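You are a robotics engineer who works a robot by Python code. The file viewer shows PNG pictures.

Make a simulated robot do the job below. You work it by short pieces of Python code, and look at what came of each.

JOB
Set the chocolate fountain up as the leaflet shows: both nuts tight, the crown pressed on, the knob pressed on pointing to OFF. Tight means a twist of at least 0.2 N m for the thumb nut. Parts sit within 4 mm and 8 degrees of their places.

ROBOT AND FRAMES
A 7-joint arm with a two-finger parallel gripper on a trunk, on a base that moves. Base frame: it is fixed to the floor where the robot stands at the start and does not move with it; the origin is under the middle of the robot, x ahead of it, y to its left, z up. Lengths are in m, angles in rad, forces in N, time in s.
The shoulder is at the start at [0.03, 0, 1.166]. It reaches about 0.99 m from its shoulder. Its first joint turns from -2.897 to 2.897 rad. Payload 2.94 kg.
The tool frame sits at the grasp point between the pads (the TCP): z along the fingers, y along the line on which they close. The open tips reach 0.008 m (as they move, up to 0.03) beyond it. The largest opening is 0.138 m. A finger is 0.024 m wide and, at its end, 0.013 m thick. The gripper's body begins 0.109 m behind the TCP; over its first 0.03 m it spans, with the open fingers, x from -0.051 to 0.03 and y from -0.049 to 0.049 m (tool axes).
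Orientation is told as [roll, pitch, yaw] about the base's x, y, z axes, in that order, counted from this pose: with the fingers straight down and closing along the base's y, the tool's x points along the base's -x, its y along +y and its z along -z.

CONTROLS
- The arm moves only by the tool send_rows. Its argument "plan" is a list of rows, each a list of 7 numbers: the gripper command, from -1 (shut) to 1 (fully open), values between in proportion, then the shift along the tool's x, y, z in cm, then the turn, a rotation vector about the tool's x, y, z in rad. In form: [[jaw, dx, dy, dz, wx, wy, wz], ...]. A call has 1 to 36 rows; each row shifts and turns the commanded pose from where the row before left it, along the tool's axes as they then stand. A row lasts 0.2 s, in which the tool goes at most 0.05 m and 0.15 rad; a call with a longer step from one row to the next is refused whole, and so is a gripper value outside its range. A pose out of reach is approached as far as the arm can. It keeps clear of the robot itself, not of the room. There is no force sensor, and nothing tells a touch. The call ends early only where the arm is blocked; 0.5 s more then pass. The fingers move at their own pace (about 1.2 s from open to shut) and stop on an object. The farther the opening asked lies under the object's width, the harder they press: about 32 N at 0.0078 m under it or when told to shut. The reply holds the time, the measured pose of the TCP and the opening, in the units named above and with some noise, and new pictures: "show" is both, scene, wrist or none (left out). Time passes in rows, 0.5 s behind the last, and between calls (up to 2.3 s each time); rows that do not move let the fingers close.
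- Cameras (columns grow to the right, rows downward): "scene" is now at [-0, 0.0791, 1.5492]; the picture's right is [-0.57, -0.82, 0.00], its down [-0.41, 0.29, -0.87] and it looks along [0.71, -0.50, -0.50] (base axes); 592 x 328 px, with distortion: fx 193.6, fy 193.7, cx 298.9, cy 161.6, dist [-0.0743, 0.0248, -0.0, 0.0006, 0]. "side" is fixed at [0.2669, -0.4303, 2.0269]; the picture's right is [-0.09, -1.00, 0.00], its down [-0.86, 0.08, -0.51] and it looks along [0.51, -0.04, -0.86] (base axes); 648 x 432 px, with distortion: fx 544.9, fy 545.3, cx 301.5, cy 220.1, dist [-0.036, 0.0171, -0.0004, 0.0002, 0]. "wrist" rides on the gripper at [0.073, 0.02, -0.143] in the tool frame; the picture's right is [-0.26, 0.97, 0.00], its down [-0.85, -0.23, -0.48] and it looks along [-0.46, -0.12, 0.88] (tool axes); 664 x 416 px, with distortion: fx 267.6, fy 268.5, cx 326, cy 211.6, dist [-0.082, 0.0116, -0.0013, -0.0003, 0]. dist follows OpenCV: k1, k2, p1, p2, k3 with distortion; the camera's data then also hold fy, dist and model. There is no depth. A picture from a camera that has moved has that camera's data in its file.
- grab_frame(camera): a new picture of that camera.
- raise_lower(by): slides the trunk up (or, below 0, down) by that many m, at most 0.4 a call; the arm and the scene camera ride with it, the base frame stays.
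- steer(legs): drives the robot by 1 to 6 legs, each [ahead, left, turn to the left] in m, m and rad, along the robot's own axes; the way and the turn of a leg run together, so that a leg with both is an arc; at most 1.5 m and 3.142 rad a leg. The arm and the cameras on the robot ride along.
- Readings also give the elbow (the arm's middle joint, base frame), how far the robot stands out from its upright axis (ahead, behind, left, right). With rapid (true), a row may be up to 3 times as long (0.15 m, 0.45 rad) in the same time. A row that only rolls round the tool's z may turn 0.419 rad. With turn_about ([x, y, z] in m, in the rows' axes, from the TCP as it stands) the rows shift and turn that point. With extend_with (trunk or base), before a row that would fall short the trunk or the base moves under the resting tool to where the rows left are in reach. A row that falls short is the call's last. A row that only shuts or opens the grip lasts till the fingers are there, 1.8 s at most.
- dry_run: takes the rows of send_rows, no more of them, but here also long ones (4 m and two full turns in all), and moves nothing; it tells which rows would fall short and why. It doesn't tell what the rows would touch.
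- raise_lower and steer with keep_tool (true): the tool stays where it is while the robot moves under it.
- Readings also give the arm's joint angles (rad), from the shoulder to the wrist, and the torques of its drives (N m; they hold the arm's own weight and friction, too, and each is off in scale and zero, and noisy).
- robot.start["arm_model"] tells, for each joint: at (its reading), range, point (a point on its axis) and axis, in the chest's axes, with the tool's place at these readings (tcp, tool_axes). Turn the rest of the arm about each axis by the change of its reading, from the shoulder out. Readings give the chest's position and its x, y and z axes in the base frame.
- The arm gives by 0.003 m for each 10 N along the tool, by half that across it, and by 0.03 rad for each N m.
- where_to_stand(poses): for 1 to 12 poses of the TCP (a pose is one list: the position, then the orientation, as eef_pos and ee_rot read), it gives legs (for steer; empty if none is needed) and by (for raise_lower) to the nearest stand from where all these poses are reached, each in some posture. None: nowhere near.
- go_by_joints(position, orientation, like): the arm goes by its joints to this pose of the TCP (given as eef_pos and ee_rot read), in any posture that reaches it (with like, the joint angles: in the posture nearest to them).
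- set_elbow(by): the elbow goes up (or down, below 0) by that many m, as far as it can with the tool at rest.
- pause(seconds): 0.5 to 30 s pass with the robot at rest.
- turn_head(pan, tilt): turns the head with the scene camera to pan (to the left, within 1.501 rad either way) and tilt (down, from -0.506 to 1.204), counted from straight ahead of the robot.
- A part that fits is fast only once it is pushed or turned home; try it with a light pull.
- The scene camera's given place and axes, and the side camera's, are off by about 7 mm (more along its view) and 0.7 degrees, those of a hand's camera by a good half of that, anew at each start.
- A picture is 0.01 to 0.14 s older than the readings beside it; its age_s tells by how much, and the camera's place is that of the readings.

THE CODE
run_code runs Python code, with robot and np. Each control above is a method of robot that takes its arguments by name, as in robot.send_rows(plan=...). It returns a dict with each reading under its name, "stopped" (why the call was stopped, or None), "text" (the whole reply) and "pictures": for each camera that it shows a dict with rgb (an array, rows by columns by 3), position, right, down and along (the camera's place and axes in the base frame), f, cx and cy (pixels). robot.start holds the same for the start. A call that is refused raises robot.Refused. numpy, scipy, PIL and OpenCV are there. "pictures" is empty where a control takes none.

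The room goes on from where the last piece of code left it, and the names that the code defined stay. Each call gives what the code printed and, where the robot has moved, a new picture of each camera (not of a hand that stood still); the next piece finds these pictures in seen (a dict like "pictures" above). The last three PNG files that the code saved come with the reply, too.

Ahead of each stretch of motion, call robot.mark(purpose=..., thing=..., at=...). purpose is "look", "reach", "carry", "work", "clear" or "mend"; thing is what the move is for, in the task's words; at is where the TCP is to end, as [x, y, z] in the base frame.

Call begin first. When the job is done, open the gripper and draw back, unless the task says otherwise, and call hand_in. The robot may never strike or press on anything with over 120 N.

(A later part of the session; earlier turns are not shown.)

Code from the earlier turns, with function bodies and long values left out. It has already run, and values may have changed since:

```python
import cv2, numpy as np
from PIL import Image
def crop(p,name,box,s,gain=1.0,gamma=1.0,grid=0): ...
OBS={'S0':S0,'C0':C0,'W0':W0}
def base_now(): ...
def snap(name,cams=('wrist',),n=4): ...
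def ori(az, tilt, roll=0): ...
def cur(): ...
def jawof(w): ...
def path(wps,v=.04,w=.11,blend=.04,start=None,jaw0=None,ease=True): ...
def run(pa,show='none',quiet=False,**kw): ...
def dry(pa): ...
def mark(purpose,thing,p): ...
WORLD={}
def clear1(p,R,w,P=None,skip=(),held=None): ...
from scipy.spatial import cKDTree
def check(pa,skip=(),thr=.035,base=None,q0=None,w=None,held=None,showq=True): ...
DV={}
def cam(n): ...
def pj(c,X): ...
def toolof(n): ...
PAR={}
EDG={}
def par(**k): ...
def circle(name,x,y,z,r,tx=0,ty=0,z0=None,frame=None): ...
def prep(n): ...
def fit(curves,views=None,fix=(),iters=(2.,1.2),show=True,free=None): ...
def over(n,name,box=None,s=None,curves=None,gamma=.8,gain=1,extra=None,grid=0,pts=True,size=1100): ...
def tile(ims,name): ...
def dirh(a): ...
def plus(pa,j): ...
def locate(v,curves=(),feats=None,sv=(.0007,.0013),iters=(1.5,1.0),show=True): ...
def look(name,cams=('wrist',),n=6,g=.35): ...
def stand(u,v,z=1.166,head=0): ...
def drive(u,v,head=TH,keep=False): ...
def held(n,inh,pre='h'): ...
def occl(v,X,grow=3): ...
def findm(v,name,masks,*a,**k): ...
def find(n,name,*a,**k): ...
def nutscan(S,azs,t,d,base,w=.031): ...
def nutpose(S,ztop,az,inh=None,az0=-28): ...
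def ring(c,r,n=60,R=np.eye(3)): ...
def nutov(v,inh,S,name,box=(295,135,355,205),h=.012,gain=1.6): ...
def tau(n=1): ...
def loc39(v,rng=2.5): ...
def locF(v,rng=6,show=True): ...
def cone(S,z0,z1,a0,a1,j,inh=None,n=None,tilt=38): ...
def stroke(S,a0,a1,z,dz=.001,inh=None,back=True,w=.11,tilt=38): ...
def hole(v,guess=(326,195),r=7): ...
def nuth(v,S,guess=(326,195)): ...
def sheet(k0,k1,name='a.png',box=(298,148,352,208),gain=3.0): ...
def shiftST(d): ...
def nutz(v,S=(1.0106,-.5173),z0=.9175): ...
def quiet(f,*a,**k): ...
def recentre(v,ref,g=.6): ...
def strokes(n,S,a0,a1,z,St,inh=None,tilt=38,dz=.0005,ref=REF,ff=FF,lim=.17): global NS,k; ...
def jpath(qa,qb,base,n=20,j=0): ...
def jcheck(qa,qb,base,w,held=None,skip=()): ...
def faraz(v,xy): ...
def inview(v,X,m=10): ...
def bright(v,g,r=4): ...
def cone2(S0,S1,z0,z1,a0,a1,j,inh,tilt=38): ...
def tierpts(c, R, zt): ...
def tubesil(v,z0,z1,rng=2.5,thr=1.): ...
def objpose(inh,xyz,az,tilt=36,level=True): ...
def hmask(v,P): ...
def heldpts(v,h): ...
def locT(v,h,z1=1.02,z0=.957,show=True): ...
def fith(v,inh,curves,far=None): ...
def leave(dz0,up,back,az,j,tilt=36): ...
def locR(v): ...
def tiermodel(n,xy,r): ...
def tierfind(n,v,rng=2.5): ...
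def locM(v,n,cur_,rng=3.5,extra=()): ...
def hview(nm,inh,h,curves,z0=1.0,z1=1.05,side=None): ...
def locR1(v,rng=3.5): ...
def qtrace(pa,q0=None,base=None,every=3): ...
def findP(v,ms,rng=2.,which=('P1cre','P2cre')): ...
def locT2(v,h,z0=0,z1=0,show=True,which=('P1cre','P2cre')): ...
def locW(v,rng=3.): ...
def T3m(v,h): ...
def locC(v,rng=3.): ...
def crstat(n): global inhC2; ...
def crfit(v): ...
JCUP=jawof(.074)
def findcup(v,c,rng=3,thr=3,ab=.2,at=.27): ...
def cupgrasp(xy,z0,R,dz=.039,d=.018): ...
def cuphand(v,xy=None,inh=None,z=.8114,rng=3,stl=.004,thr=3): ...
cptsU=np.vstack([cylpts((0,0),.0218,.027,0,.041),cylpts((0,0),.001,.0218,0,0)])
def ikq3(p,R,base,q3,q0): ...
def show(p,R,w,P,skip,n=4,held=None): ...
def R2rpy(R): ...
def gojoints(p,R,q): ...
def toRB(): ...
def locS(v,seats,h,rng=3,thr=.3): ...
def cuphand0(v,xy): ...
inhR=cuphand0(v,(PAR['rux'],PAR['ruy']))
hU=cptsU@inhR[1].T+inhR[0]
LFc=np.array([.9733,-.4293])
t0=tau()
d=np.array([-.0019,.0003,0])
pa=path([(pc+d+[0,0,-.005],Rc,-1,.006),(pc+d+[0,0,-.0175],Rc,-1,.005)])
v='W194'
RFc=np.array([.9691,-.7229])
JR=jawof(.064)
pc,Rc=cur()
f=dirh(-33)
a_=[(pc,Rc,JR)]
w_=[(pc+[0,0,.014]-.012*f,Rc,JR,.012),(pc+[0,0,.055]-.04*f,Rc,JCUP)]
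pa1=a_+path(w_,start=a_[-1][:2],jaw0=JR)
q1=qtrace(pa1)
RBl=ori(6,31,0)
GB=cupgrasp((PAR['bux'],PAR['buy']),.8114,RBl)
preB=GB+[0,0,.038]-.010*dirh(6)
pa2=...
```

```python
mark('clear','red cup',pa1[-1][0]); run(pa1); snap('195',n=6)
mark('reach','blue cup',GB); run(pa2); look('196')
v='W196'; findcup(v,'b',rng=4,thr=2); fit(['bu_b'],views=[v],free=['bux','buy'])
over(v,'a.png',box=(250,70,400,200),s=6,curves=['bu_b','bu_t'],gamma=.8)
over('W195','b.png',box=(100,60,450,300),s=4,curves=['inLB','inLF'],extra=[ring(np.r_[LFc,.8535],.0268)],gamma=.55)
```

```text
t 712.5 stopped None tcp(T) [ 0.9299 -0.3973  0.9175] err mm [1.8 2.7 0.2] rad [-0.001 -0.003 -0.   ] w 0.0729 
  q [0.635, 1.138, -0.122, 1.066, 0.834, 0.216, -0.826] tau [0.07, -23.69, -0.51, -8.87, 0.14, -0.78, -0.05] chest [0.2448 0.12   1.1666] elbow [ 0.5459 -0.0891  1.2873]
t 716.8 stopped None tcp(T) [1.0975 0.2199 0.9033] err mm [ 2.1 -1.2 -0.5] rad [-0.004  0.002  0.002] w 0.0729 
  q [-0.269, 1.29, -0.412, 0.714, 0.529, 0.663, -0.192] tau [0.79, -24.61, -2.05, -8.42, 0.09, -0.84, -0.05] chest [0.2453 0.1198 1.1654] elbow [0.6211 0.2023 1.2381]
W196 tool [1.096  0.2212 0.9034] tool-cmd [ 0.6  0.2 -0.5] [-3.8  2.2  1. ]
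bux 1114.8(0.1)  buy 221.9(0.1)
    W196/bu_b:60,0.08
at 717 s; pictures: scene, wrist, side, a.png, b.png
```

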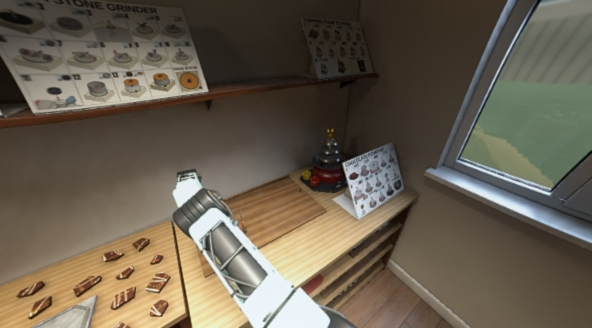

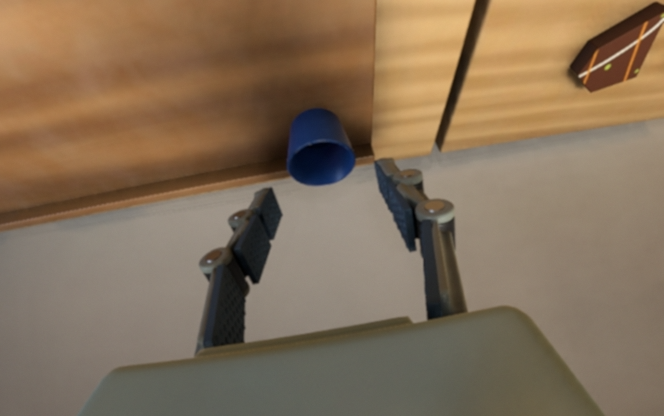

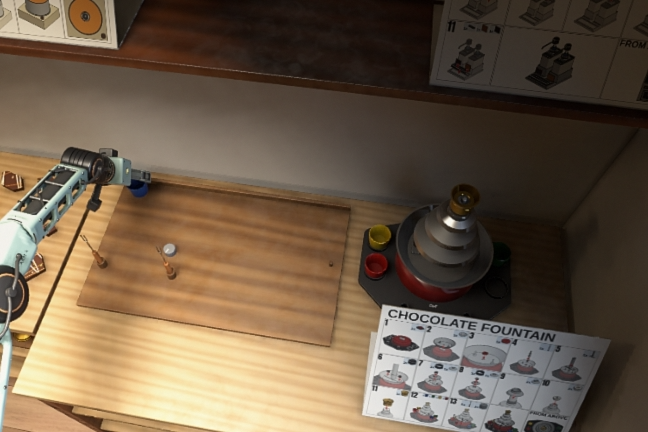

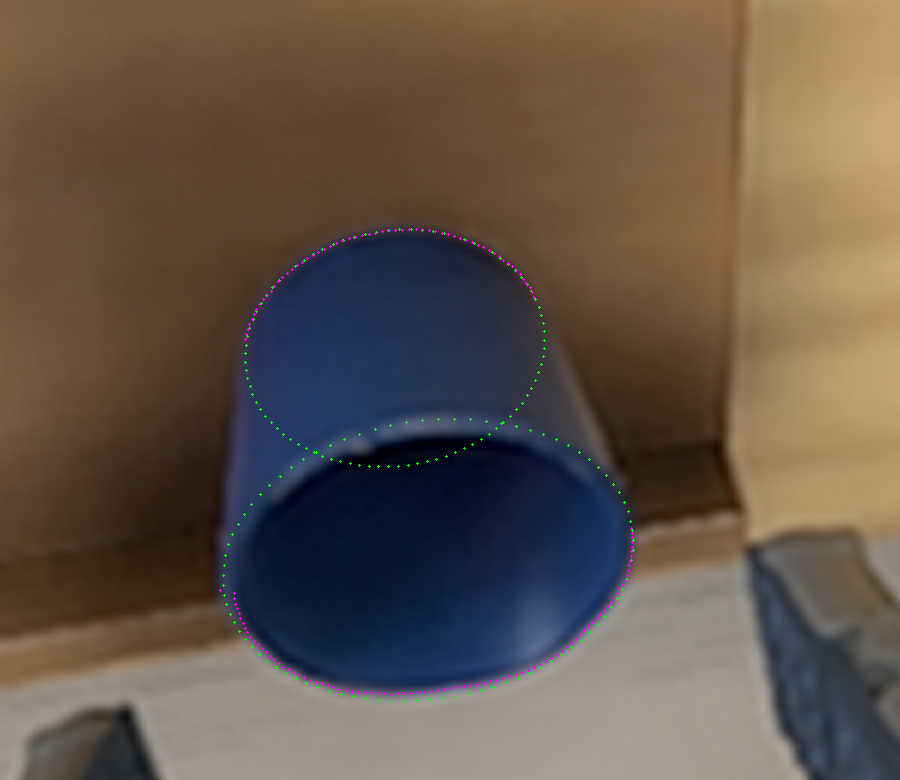

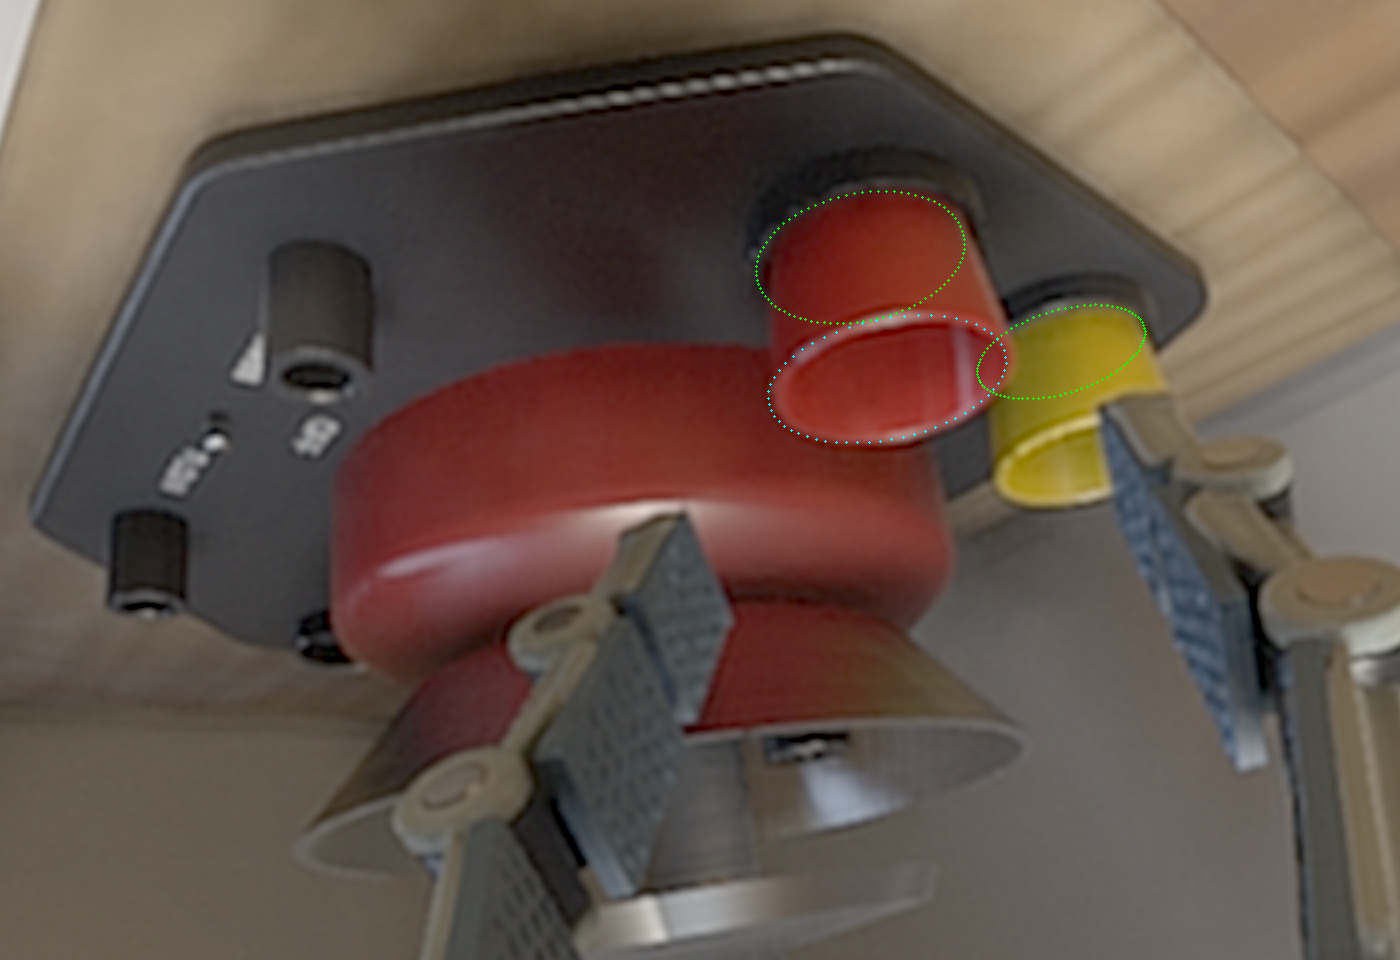

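```python
off=toolof('W196')[0]-cur()[0]; print(off)
GB=cupgrasp((PAR['bux'],PAR['buy']),.8114,RBl)-off*[1,1,0]
pa=path([(GB+[0,0,.012]-.003*dirh(6),RBl,JCUP),(GB,RBl,JCUP,.012)])
check(pa,skip=('blue',)); mark('reach','blue cup',GB)
run(plus(pa,-1)); look('197')
v='W197'; inhB=cuphand0(v,(PAR['bux'],PAR['buy']))
over(v,'a.png',box=(250,100,400,240),s=7,curves=['hu_b','hu_t'],gamma=1)
WORLD.pop('blue',None); hU=cptsU@inhB[1].T+inhB[0]
pc,Rc=cur()
pa3=path([(pc+[-.003,0,.03],Rc,-1,.03),(pc+[-.03,-.01,.14],Rc,-1),(np.array([.95,.13,1.10]),ori(6,31,0),-1),(np.array([.885,.08,1.125]),ori(8,31,0),-1)],v=.045)
check(pa3,held=hU,w=.054,thr=.07); q3=qtrace(pa3); print(dry(pa3))
bR=stand(.244,-.50); sh=np.array([0,-.62,0])
pH,RH=objpose(inhB,np.r_[RFc,.828],35,31)
def toRF(st=None): return path([(np.array([.895,-.66,1.11]),ori(14,31,0),-1),(np.array([.935,-.735,1.03]),ori(26,31,0),-1),(pH+[-.004,-.010,.05],RH,-1),(pH,RH,-1,.02)],v=.045,start=st,jaw0=-1)
pa4=toRF((pa3[-1][0]+sh,pa3[-1][1])); check(pa4,q0=q3,base=bR,held=hU,w=.054,thr=.07); qtrace(pa4,q3,bR)
sw=[(pa3[-1][0]+sh*t,pa3[-1][1],-1) for t in np.linspace(0,1,14)]
print(min((min(x[0] for x in clear1(p_,R_,.054,None,(),cKDTree(hU)).values()),i) for i,(p_,R_,_) in enumerate(sw)))
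```

```text
[ 0.0002  0.0003 -0.0003]
rows 4 ik err 0.0001 reach 0.699 q [-0.24  1.4  -0.42  0.59  0.53  0.67 -0.16] {'tray': (25, 'tip', 3)}
t 718.9 stopped None tcp(T) [1.1068 0.2207 0.8649] err mm [ 1.5  0.1 -0.9] rad [-0.001 -0.002  0.002] w 0.052 
  q [-0.237, 1.407, -0.412, 0.572, 0.522, 0.672, -0.159] tau [0.58, -24.05, -1.47, -7.14, 0.01, -0.54, -0.08] chest [0.2452 0.1197 1.1654] elbow [0.6275 0.1937 1.1921]
W197 tool [1.1059 0.2211 0.8654] tool-cmd [ 0.5  0.5 -0.4] [ 1.2 -1.4  1.8]
hx 1114.6(0.1)  hy 221.7(0.1)
    W197/hu_b:68,0.13
[ 0.0002 -0.0003  0.0172]
rows 12 ik err 0.0001 reach 0.698 q [-0.19  0.36 -0.39  1.73  0.5   0.61 -0.63] {'tray': (9, 'held', 0), 'table': (20, 'held', 0), 'forkL': (45, 'cam', 0), 'back': (60, 'held', 0)}
   max step [0.03 0.12 0.01 0.16 0.01 0.03 0.07] end [-0.19  0.36 -0.39  1.73  0.5   0.61 -0.63]
every row is in reach
rows 12 ik err 0.0001 reach 0.653 q [ 0.44  1.15 -0.12  1.02  0.8   0.87 -1.58] {'base': (13, 'held', 11), 'leaflet': (17, 'cam', 6), 'bowl': (18, 'tip', 8), 'cRB': (24, 'tip', 11), 'table': (28, 'held', 11), 'right': (46, 'wrist', 8), 'flange': (51, 'tip', 9), 'T3': (51, 'held', 1), 'T1': (54, 'tip', 7), 'crown': (59, 'held', 1), 'nutR': (61, 'tip', 9), 'studs': (68, 'tip', 10), 'W': (68, 'held', 1), 'tube': (68, 'held', 1), 'T2': (69, 'held', 3)}
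   max step [0.12 0.13 0.04 0.13 0.06 0.06 0.15] end [ 0.44  1.15 -0.12  1.02  0.8   0.87 -1.58]
(np.float64(0.06106946108691181), 13)
at 719 s; pictures: scene, wrist, side, a.png
```

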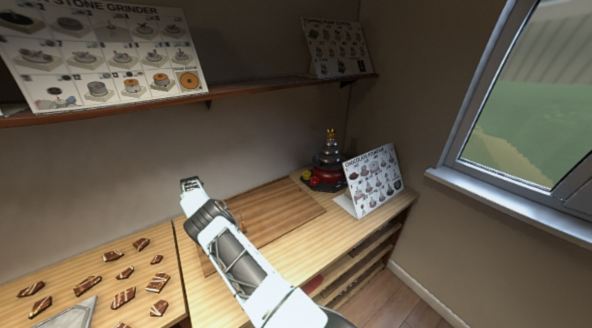

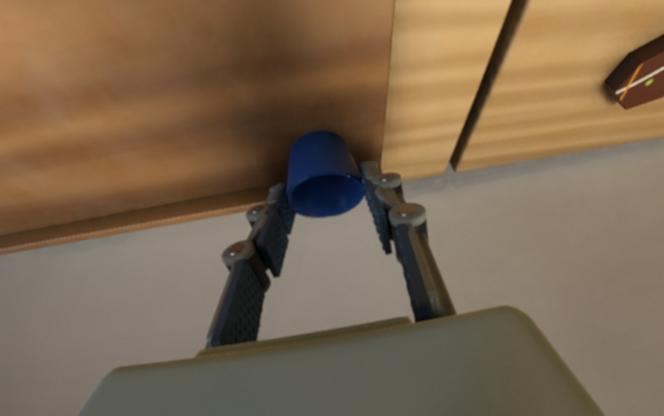

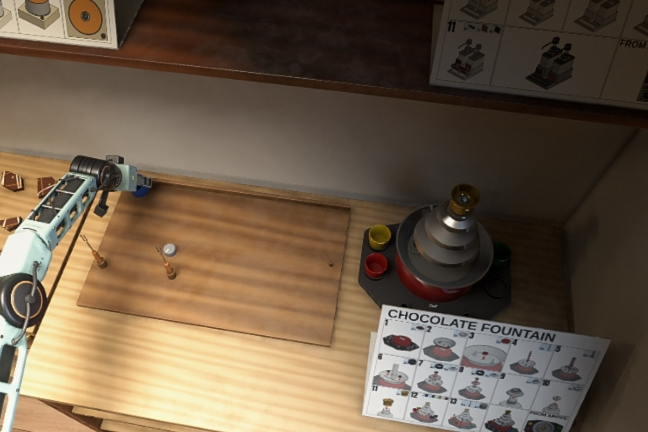

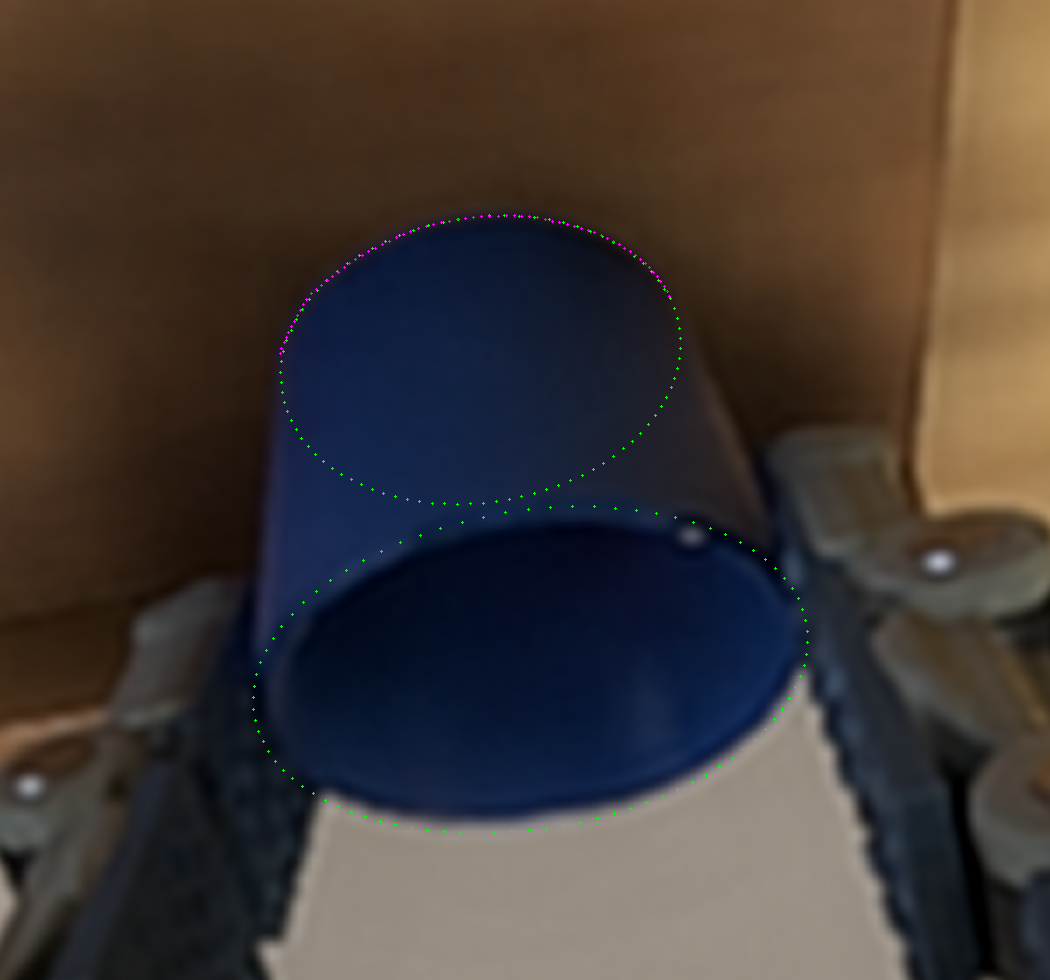

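```python
mark('carry','blue cup',pH+[0,0,-.016]); run(pa3); snap('198',n=6)
drive(.244,-.50); snap('199',n=6)
def toRF(st=None): return path([(np.array([.895,-.66,1.115]),ori(14,31,0),-1),(np.array([.96,-.745,1.04]),ori(28,31,0),-1),(pH+[.002,-.019,.06],RH,-1),(pH+[0,-.004,.012],RH,-1,.025),(pH,RH,-1,.015)],v=.045,start=st,jaw0=-1)
pa4=toRF(); check(pa4,held=hU,w=.054,thr=.05); qtrace(pa4); print(dry(pa4))
```

```text
t 721.8 stopped None tcp(T) [0.8863 0.0807 1.1254] err mm [1.3 0.7 0.4] rad [ 0.002 -0.005 -0.003] w 0.052 
  q [-0.19, 0.358, -0.387, 1.731, 0.503, 0.6, -0.63] tau [0.06, -14.52, -1.11, -8.97, 0.25, -0.7, -0.05] chest [0.2456 0.1197 1.1654] elbow [0.4324 0.1388 1.4918]
t 727.5 stopped None tcp(T) [ 0.8834 -0.537   1.1244] err mm [ 1.4  0.4 -1.2] rad [ 0.002 -0.005 -0.003] w 0.052 
  q [-0.19, 0.358, -0.387, 1.731, 0.503, 0.6, -0.63] tau [0.16, -14.77, -0.99, -8.75, 0.23, -0.82, -0.03] chest [ 0.2427 -0.4966  1.166 ] elbow [ 0.4269 -0.4813  1.491 ]
  head -0.00478072167491142 [0.672, 0.283, 0.283, 0.283]
rows 13 ik err 0.0001 reach 0.661 q [ 0.44  1.16 -0.11  1.    0.79  0.88 -1.58] {'base': (13, 'held', 12), 'bowl': (21, 'tip', 9), 'cRB': (24, 'tip', 12), 'table': (28, 'held', 12), 'leaflet': (33, 'cam', 7), 'right': (38, 'wrist', 8)}
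   max step [0.12 0.14 0.03 0.18 0.06 0.08 0.15] end [ 0.44  1.16 -0.11  1.    0.79  0.88 -1.58]
every row is in reach
at 727 s; pictures: scene, wrist, side
```

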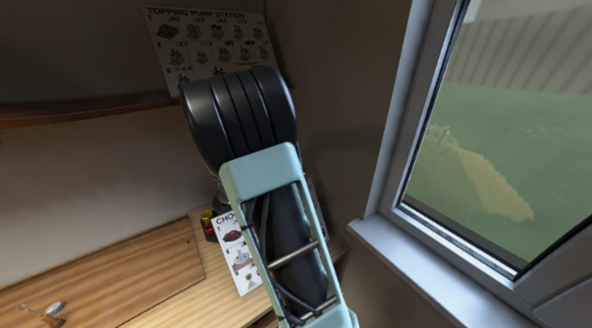

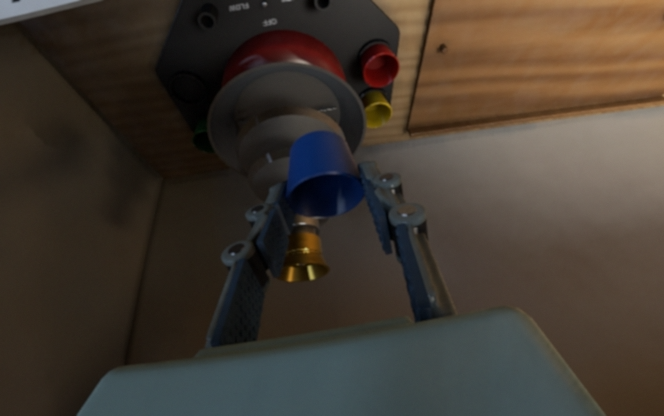

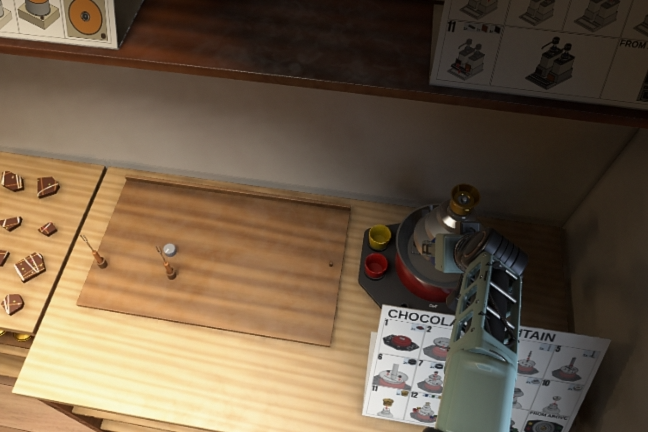

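```python
mark('carry','blue cup',pH+[0,0,-.016]); run(pa4); look('200',n=10); t0=tau()
v='W200'; locS(v,['RF'],hU)
held(v,inhB); print('cup base',np.round([PAR['hx'],PAR['hy'],PAR['hz']],4), PAR['sRFx'],PAR['sRFy'])
over(v,'a.png',box=(0,0,664,416),s=2,curves=['hu_b','hu_t','Brim','inRF','inRB','sockR','sockL'],gamma=.5,pts=False)
over(v,'b.png',box=(260,90,400,230),s=7,curves=['hu_b','hu_t','inRF'],gamma=.4)
```

```text
t 730.5 stopped None tcp(T) [ 0.9638 -0.7284  0.8818] err mm [ 2.  -0.7 -0. ] rad [-0.001 -0.001 -0.001] w 0.052 
  q [0.445, 1.164, -0.098, 0.991, 0.771, 0.871, -1.566] tau [1.22, -23.44, 0.75, -7.59, 0.81, 0.0, -0.1] chest [ 0.2426 -0.4966  1.1657] elbow [ 0.5832 -0.647   1.2741]
W200 tool [ 0.9623 -0.726   0.8804] tool-cmd [ 0.5  1.7 -1.5] [-1.3 -0.2 -0.2]
W200 dv [-0.8 -3.6  0.9  0.5 -2.1 -0.4] inRF:59,0.21 Brim:86,0.40
tool-cmd [-0.4 -2.1  0. ]
cup base [ 0.9692 -0.7248  0.8277] 0.9690769675114004 -0.7229103460597114
at 730 s; pictures: scene, wrist, side, a.png, b.png
```

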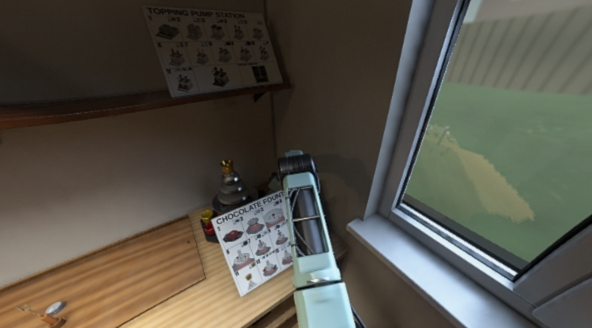

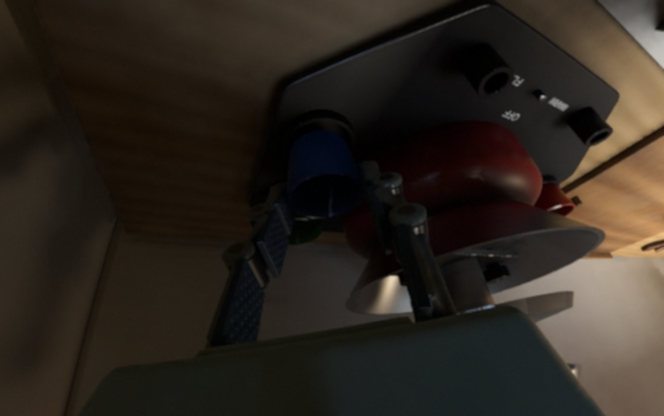

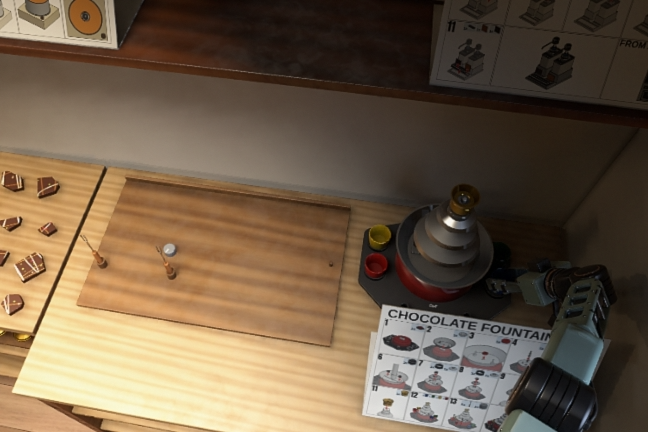

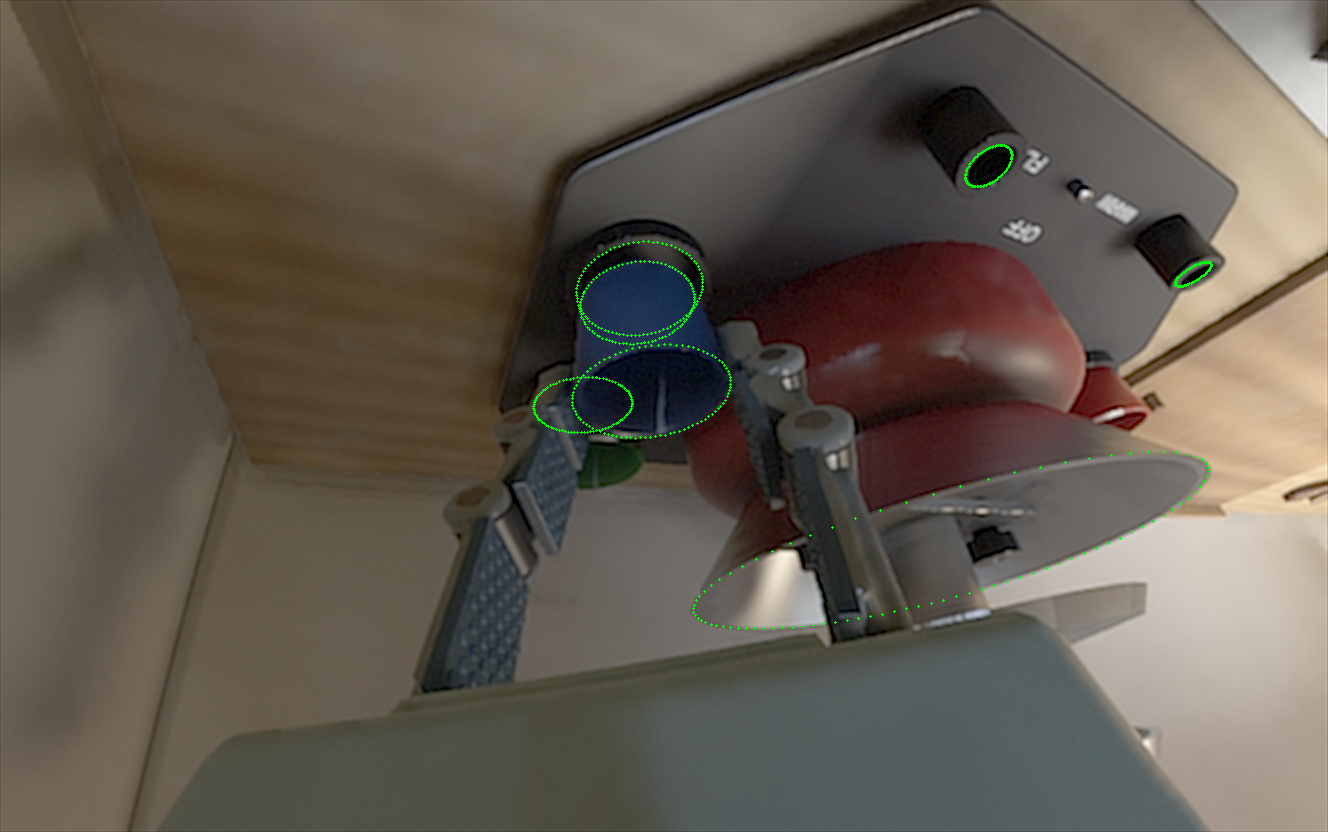

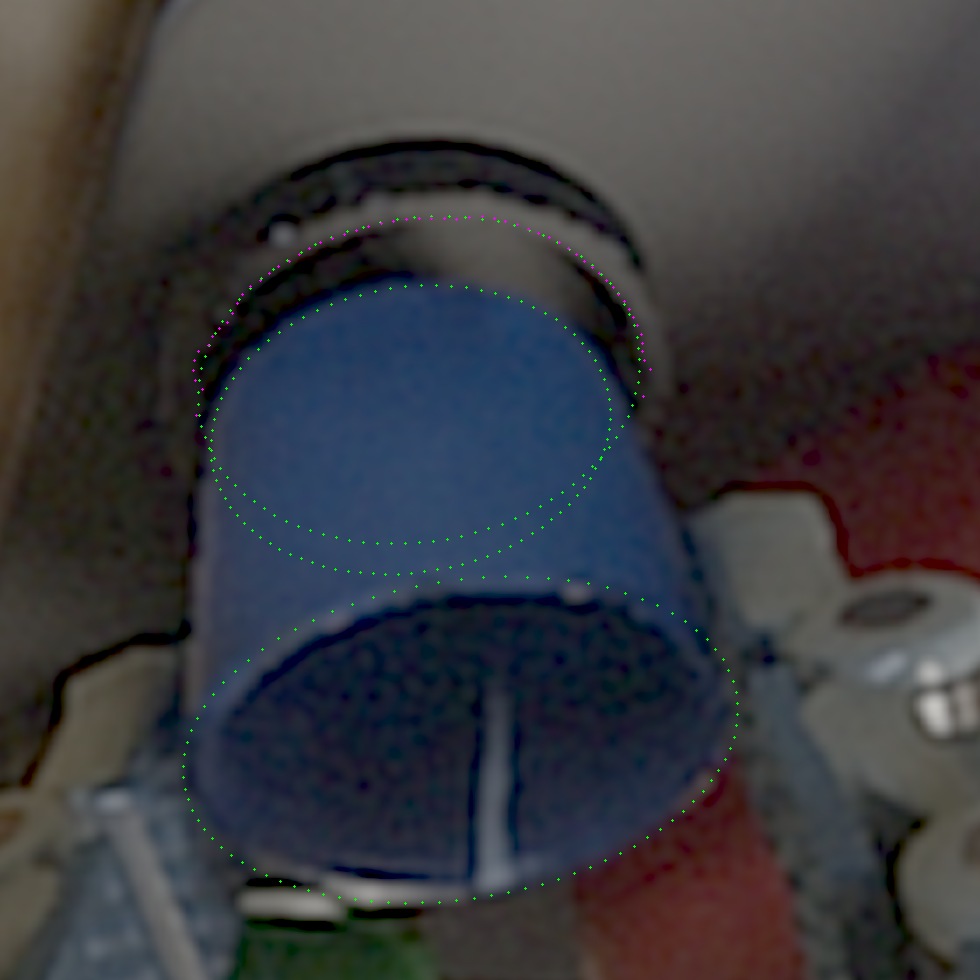

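```python
pc,Rc=cur(); d=np.array([-.0002,.0017,0])
pa=path([(pc+d+[0,0,-.005],Rc,-1,.006),(pc+d+[0,0,-.0172],Rc,-1,.005)])
run(pa); look('201',n=12,g=0); print((tau()-t0).round(2))
v='W201'
mk=[occl(v,heldpts(v,hU),2)]; findm(v,'Brim',mk,3,pol=0,thr=1.5)
for k_ in ['sockR','sockL']: find(v,k_,3,pol=1,thr=.6)
locate(v,['Brim','sockR','sockL'],sv=(.002,.003))
held(v,inhB); print('cup base',np.round([PAR['hx'],PAR['hy'],PAR['hz']],4),(toolof(v)[0]-cur()[0])*1e3)
over(v,'b.png',box=(260,90,400,230),s=7,curves=['hu_b','hu_t','inRF'],gamma=.4)
over(v,'a.png',box=(450,40,630,180),s=7,curves=['sockR','sockL'],gamma=.5)
```

```text
t 731.9 stopped None tcp(T) [ 0.9639 -0.7261  0.8661] err mm [ 1.9 -0.4  1.8] rad [ 0.    -0.003 -0.004] w 0.052 
  q [0.45, 1.19, -0.086, 0.988, 0.778, 0.85, -1.58] tau [0.36, -21.04, 0.09, -6.94, 0.36, -0.11, -0.08] chest [ 0.2421 -0.4965  1.1658] elbow [ 0.5825 -0.6513  1.2687]
W201 tool [ 0.9622 -0.7258  0.8666] tool-cmd [ 0.3 -0.1  2.3] [ 4.6 -3.3 -3.4]
[-0.86  2.4  -0.66  0.65 -0.45 -0.11  0.02]
W201 dv [ 0.5  3.9 -1.9  2.2  1.5 -1.3] Brim:56,0.23 sockR:17,0.24 sockL:11,0.56
cup base [ 0.9702 -0.7169  0.8109] [0.7672 3.7649 0.3587]
at 732 s; pictures: scene, wrist, side, b.png, a.png
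```

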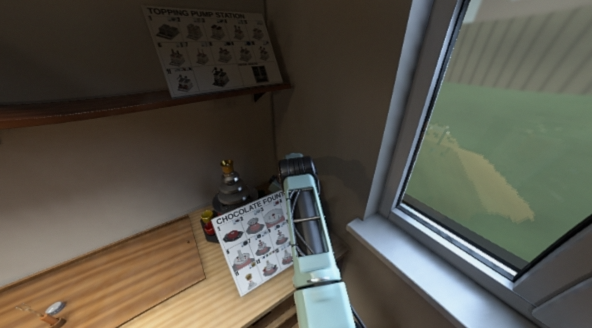

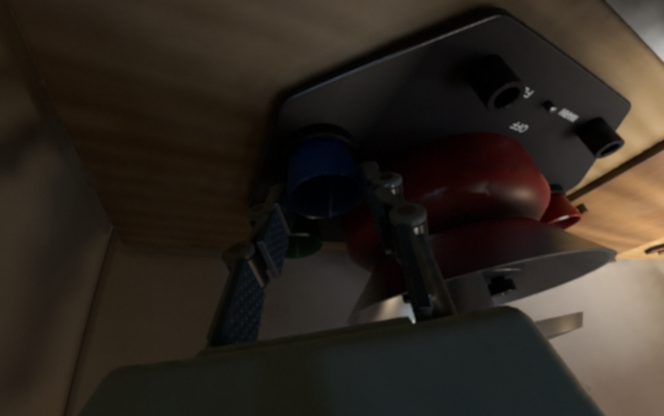

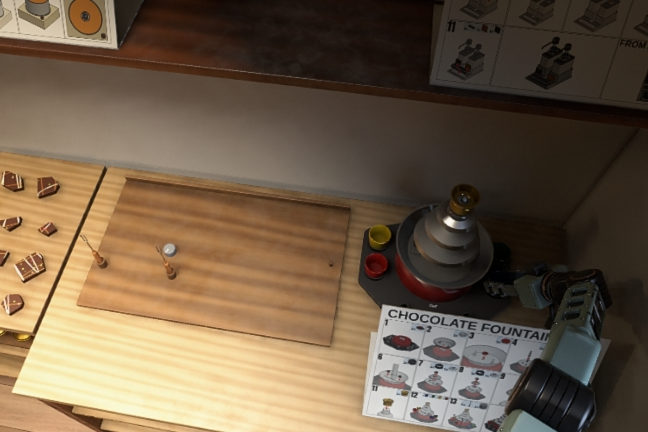

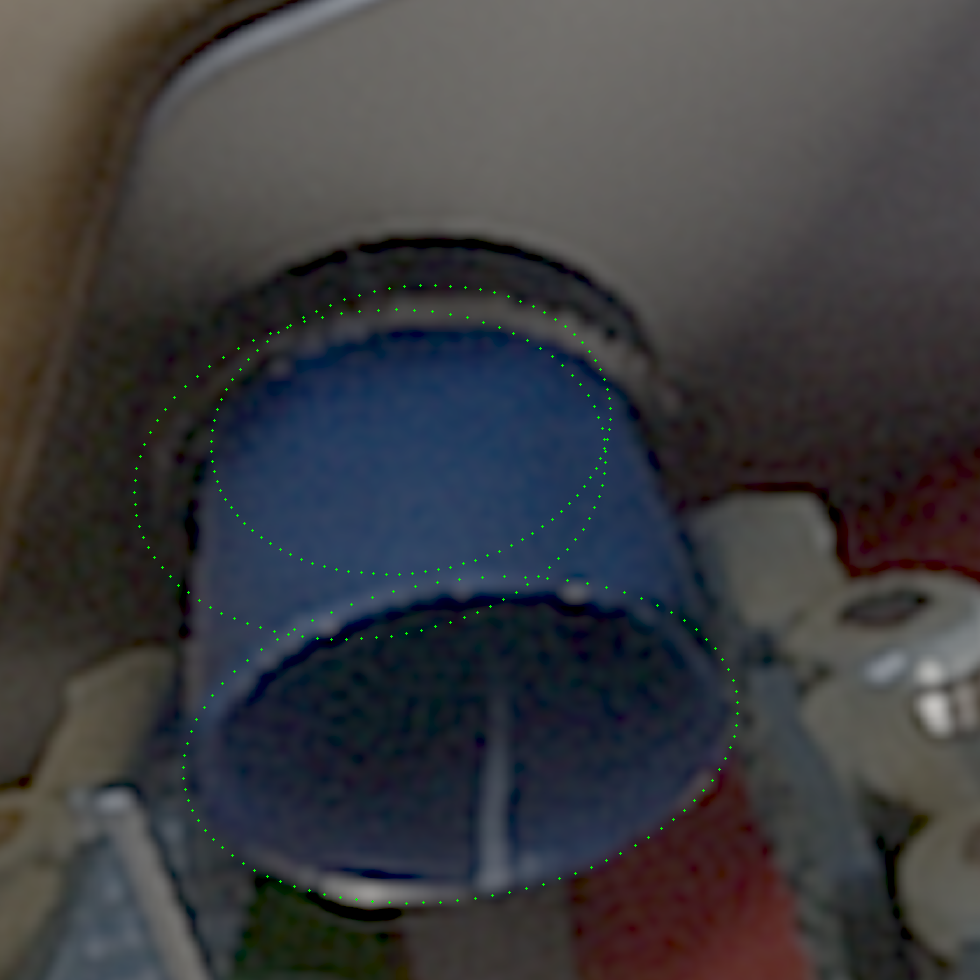

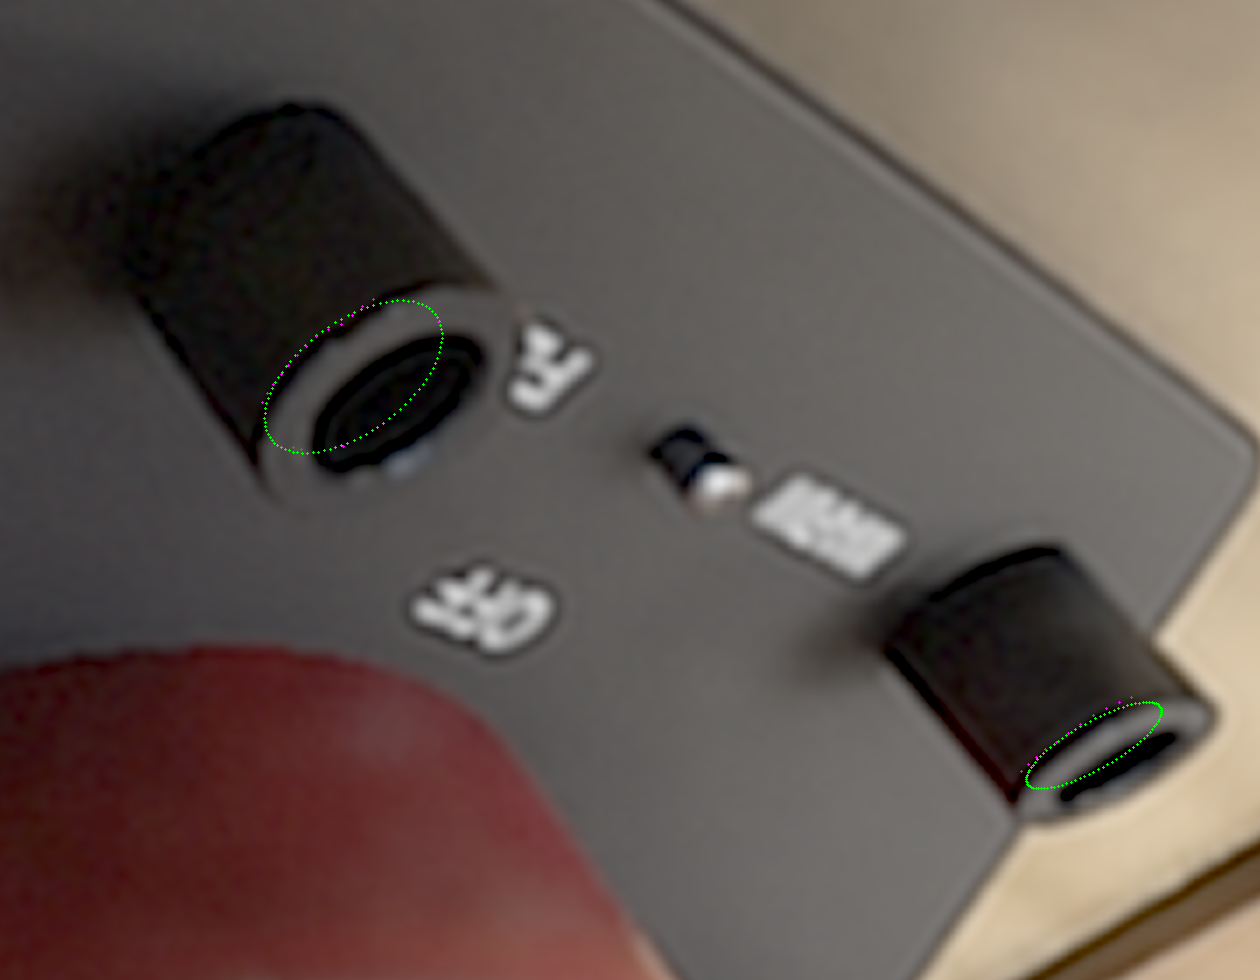

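```python
DV['W201']=DV['W200'].copy()
for k_ in [k_ for k_ in EDG if k_[0]=='W201']: del EDG[k_]
WORLD['cRF']=cptsU+np.r_[RFc,.812]
def bestviews(X,n=12,maxang=1.1):
    res=[]
    for k in OBS:
        if k[0]!='W': continue
        c=cam(k); d=X-c['position']; dist=np.linalg.norm(d); l=d@c['R']
        if l[2]>0 and np.hypot(l[0],l[1])<1.5*l[2]:
            uv=pj(c,X)
            if 12<uv[0]<652 and 12<uv[1]<404:
                prep(k)
                if not OBS[k]['hm'][int(uv[1]),int(uv[0])]: res.append((round(dist,3),k,uv.round(),round(np.degrees(np.arcsin(-d[2]/dist)))))
    return sorted(res,key=lambda a:a[0])[:n]
KN=np.array([.946,.0867,.828])
bv=bestviews(KN,14); print(bv)
def rect(k,c0,half,px=300,gamma=.9,gain=1,raw=False):
    g=np.linspace(half,-half,px); U,V=np.meshgrid(g,g,indexing='ij'); X=np.c_[c0[0]+U.ravel(),c0[1]+V.ravel(),np.full(U.size,c0[2])]
    uv=pj(cam(k),X).reshape(px,px,2).astype(np.float32); im=cv2.remap((OBS[k]['rgbf'] if raw else prep(k)).astype(np.float32),uv[...,0],uv[...,1],cv2.INTER_CUBIC)
    im=np.ascontiguousarray((255*np.clip(im*gain/255,0,1)**gamma).astype(np.uint8)); cv2.putText(im,k,(4,14),0,.5,(0,255,255),1); cv2.circle(im,(px//2,px//2),1,(0,255,0),-1); return im
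ims=[rect(b[1],KN,.03,gamma=1.2) for b in bv[:12]]
Image.fromarray(np.vstack([np.hstack(ims[i:i+4]) for i in (0,4,8)])).save('a.png')
```

```text
[(np.float64(0.143), 'W16', array([212., 122.]), 50), (np.float64(0.17), 'W132', array([124., 131.]), 40), (np.float64(0.172), 'W131', array([125., 128.]), 40), (np.float64(0.186), 'W15', array([234.,  87.]), 57), (np.float64(0.215), 'W130', array([157.,  81.]), 50), (np.float64(0.221), 'W92', array([151., 218.]), 24), (np.float64(0.221), 'W93', array([151., 218.]), 24), (np.float64(0.255), 'W91', array([167., 162.]), 35), (np.float64(0.319), 'W181', array([156., 238.]), 18), (np.float64(0.337), 'W180', array([165., 211.]), 23), (np.float64(0.34), 'W14', array([277.,  53.]), 70), (np.float64(0.346), 'W28', array([459., 124.]), 27), (np.float64(0.346), 'W29', array([459., 124.]), 27), (np.float64(0.403), 'W90', array([419.,  35.]), 50)]
at 732 s; pictures: a.png
```

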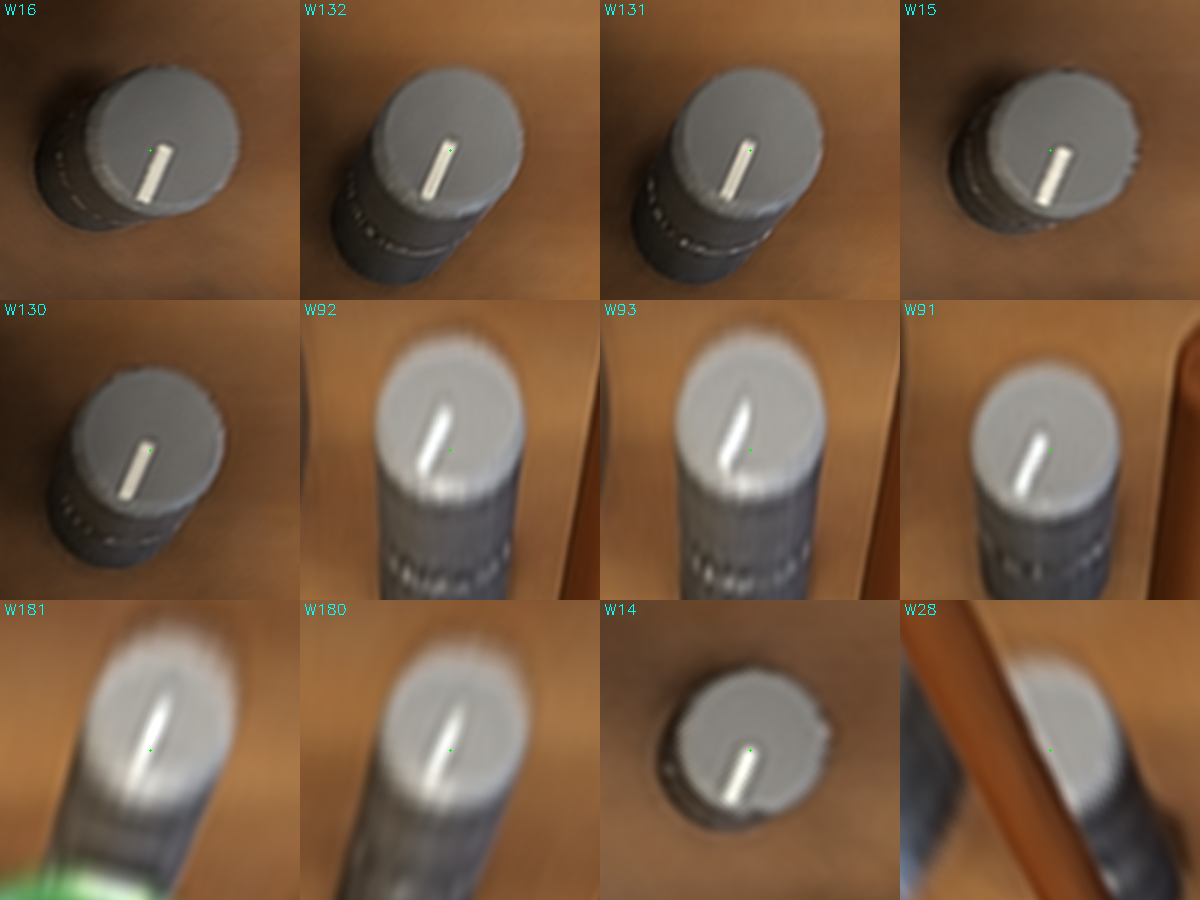

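```python
par(kx=(.9465,.003),ky=(.086,.003),kt=(.830,.003),kr=(.015,.002),kb=(.8114,.0004),kbr=(.0145,.002))
circle('k_t','kx','ky','kt','kr'); circle('k_b','kx','ky','kb','kbr')
KV=['W16','W132','W131','W15','W130','W92','W91']
print([k in DV for k in KV])
for v in KV:
    a=faraz(v,KN); find(v,'k_t',4,arc=(a-.27,a+.27),thr=3,step=1.); find(v,'k_b',3,arc=(a+.3,a+.7),thr=1.5,step=1.)
fit(['k_t','k_b'])
ims=[]
for v in ['W16','W132','W92']:
    u=pj(cam(v),KN-[0,0,.008]).astype(int); ims.append(over(v,None,box=(u[0]-40,u[1]-40,u[0]+40,u[1]+40),s=6,curves=['k_t','k_b']))
tile(ims,'a.png')
SH=np.array([.8757,-.5742,.817]); bv=bestviews(SH,16); print(bv)
ims=[]
for b in bv[:12]:
    u=b[2].astype(int); im=crop({'rgbf':prep(b[1])},None,(u[0]-15,u[1]-15,u[0]+15,u[1]+15),10,gamma=.55); cv2.putText(im,b[1],(4,14),0,.5,(0,255,255),1); ims.append(im)
Image.fromarray(np.vstack([np.hstack(ims[i:i+4]) for i in (0,4,8)])).save('b.png')
```

```text
[True, True, True, True, True, False, True]
kb 810.4(0.1)  kbr 13.7(0.1)  kr 14.5(0.1)  kt 830.0(0.1)  kx 945.5(0.1)  ky 87.3(0.0)
    W16/k_t:33,0.60 W16/k_b:47,0.37 W132/k_t:73,0.20 W132/k_b:67,0.22 W131/k_t:75,0.23 W131/k_b:66,0.31 W15/k_t:34,0.65 W15/k_b:34,0.73 W130/k_t:70,0.43 W130/k_b:53,0.36 W92/k_t:41,0.66 W92/k_b:29,1.21 W91/k_t:49,0.19 W91/k_b:37,0.27
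[(np.float64(0.237), 'W64', array([95., 15.]), 53), (np.float64(0.262), 'W201', array([550., 106.]), 32), (np.float64(0.27), 'W200', array([540.,  96.]), 35), (np.float64(0.276), 'W85', array([127., 105.]), 43), (np.float64(0.277), 'W194', array([112., 208.]), 21), (np.float64(0.281), 'W193', array([113., 187.]), 24), (np.float64(0.284), 'W86', array([135., 116.]), 42), (np.float64(0.284), 'W96', array([471.,  24.]), 46), (np.float64(0.291), 'W95', array([466.,  21.]), 47), (np.float64(0.292), 'W87', array([147., 130.]), 40), (np.float64(0.295), 'W44', array([152., 128.]), 40), (np.float64(0.297), 'W43', array([152., 127.]), 41), (np.float64(0.297), 'W45', array([154., 134.]), 39), (np.float64(0.297), 'W46', array([154., 133.]), 39), (np.float64(0.297), 'W48', array([153., 132.]), 39), (np.float64(0.297), 'W49', array([153., 133.]), 39)]
at 732 s; pictures: a.png, b.png
```

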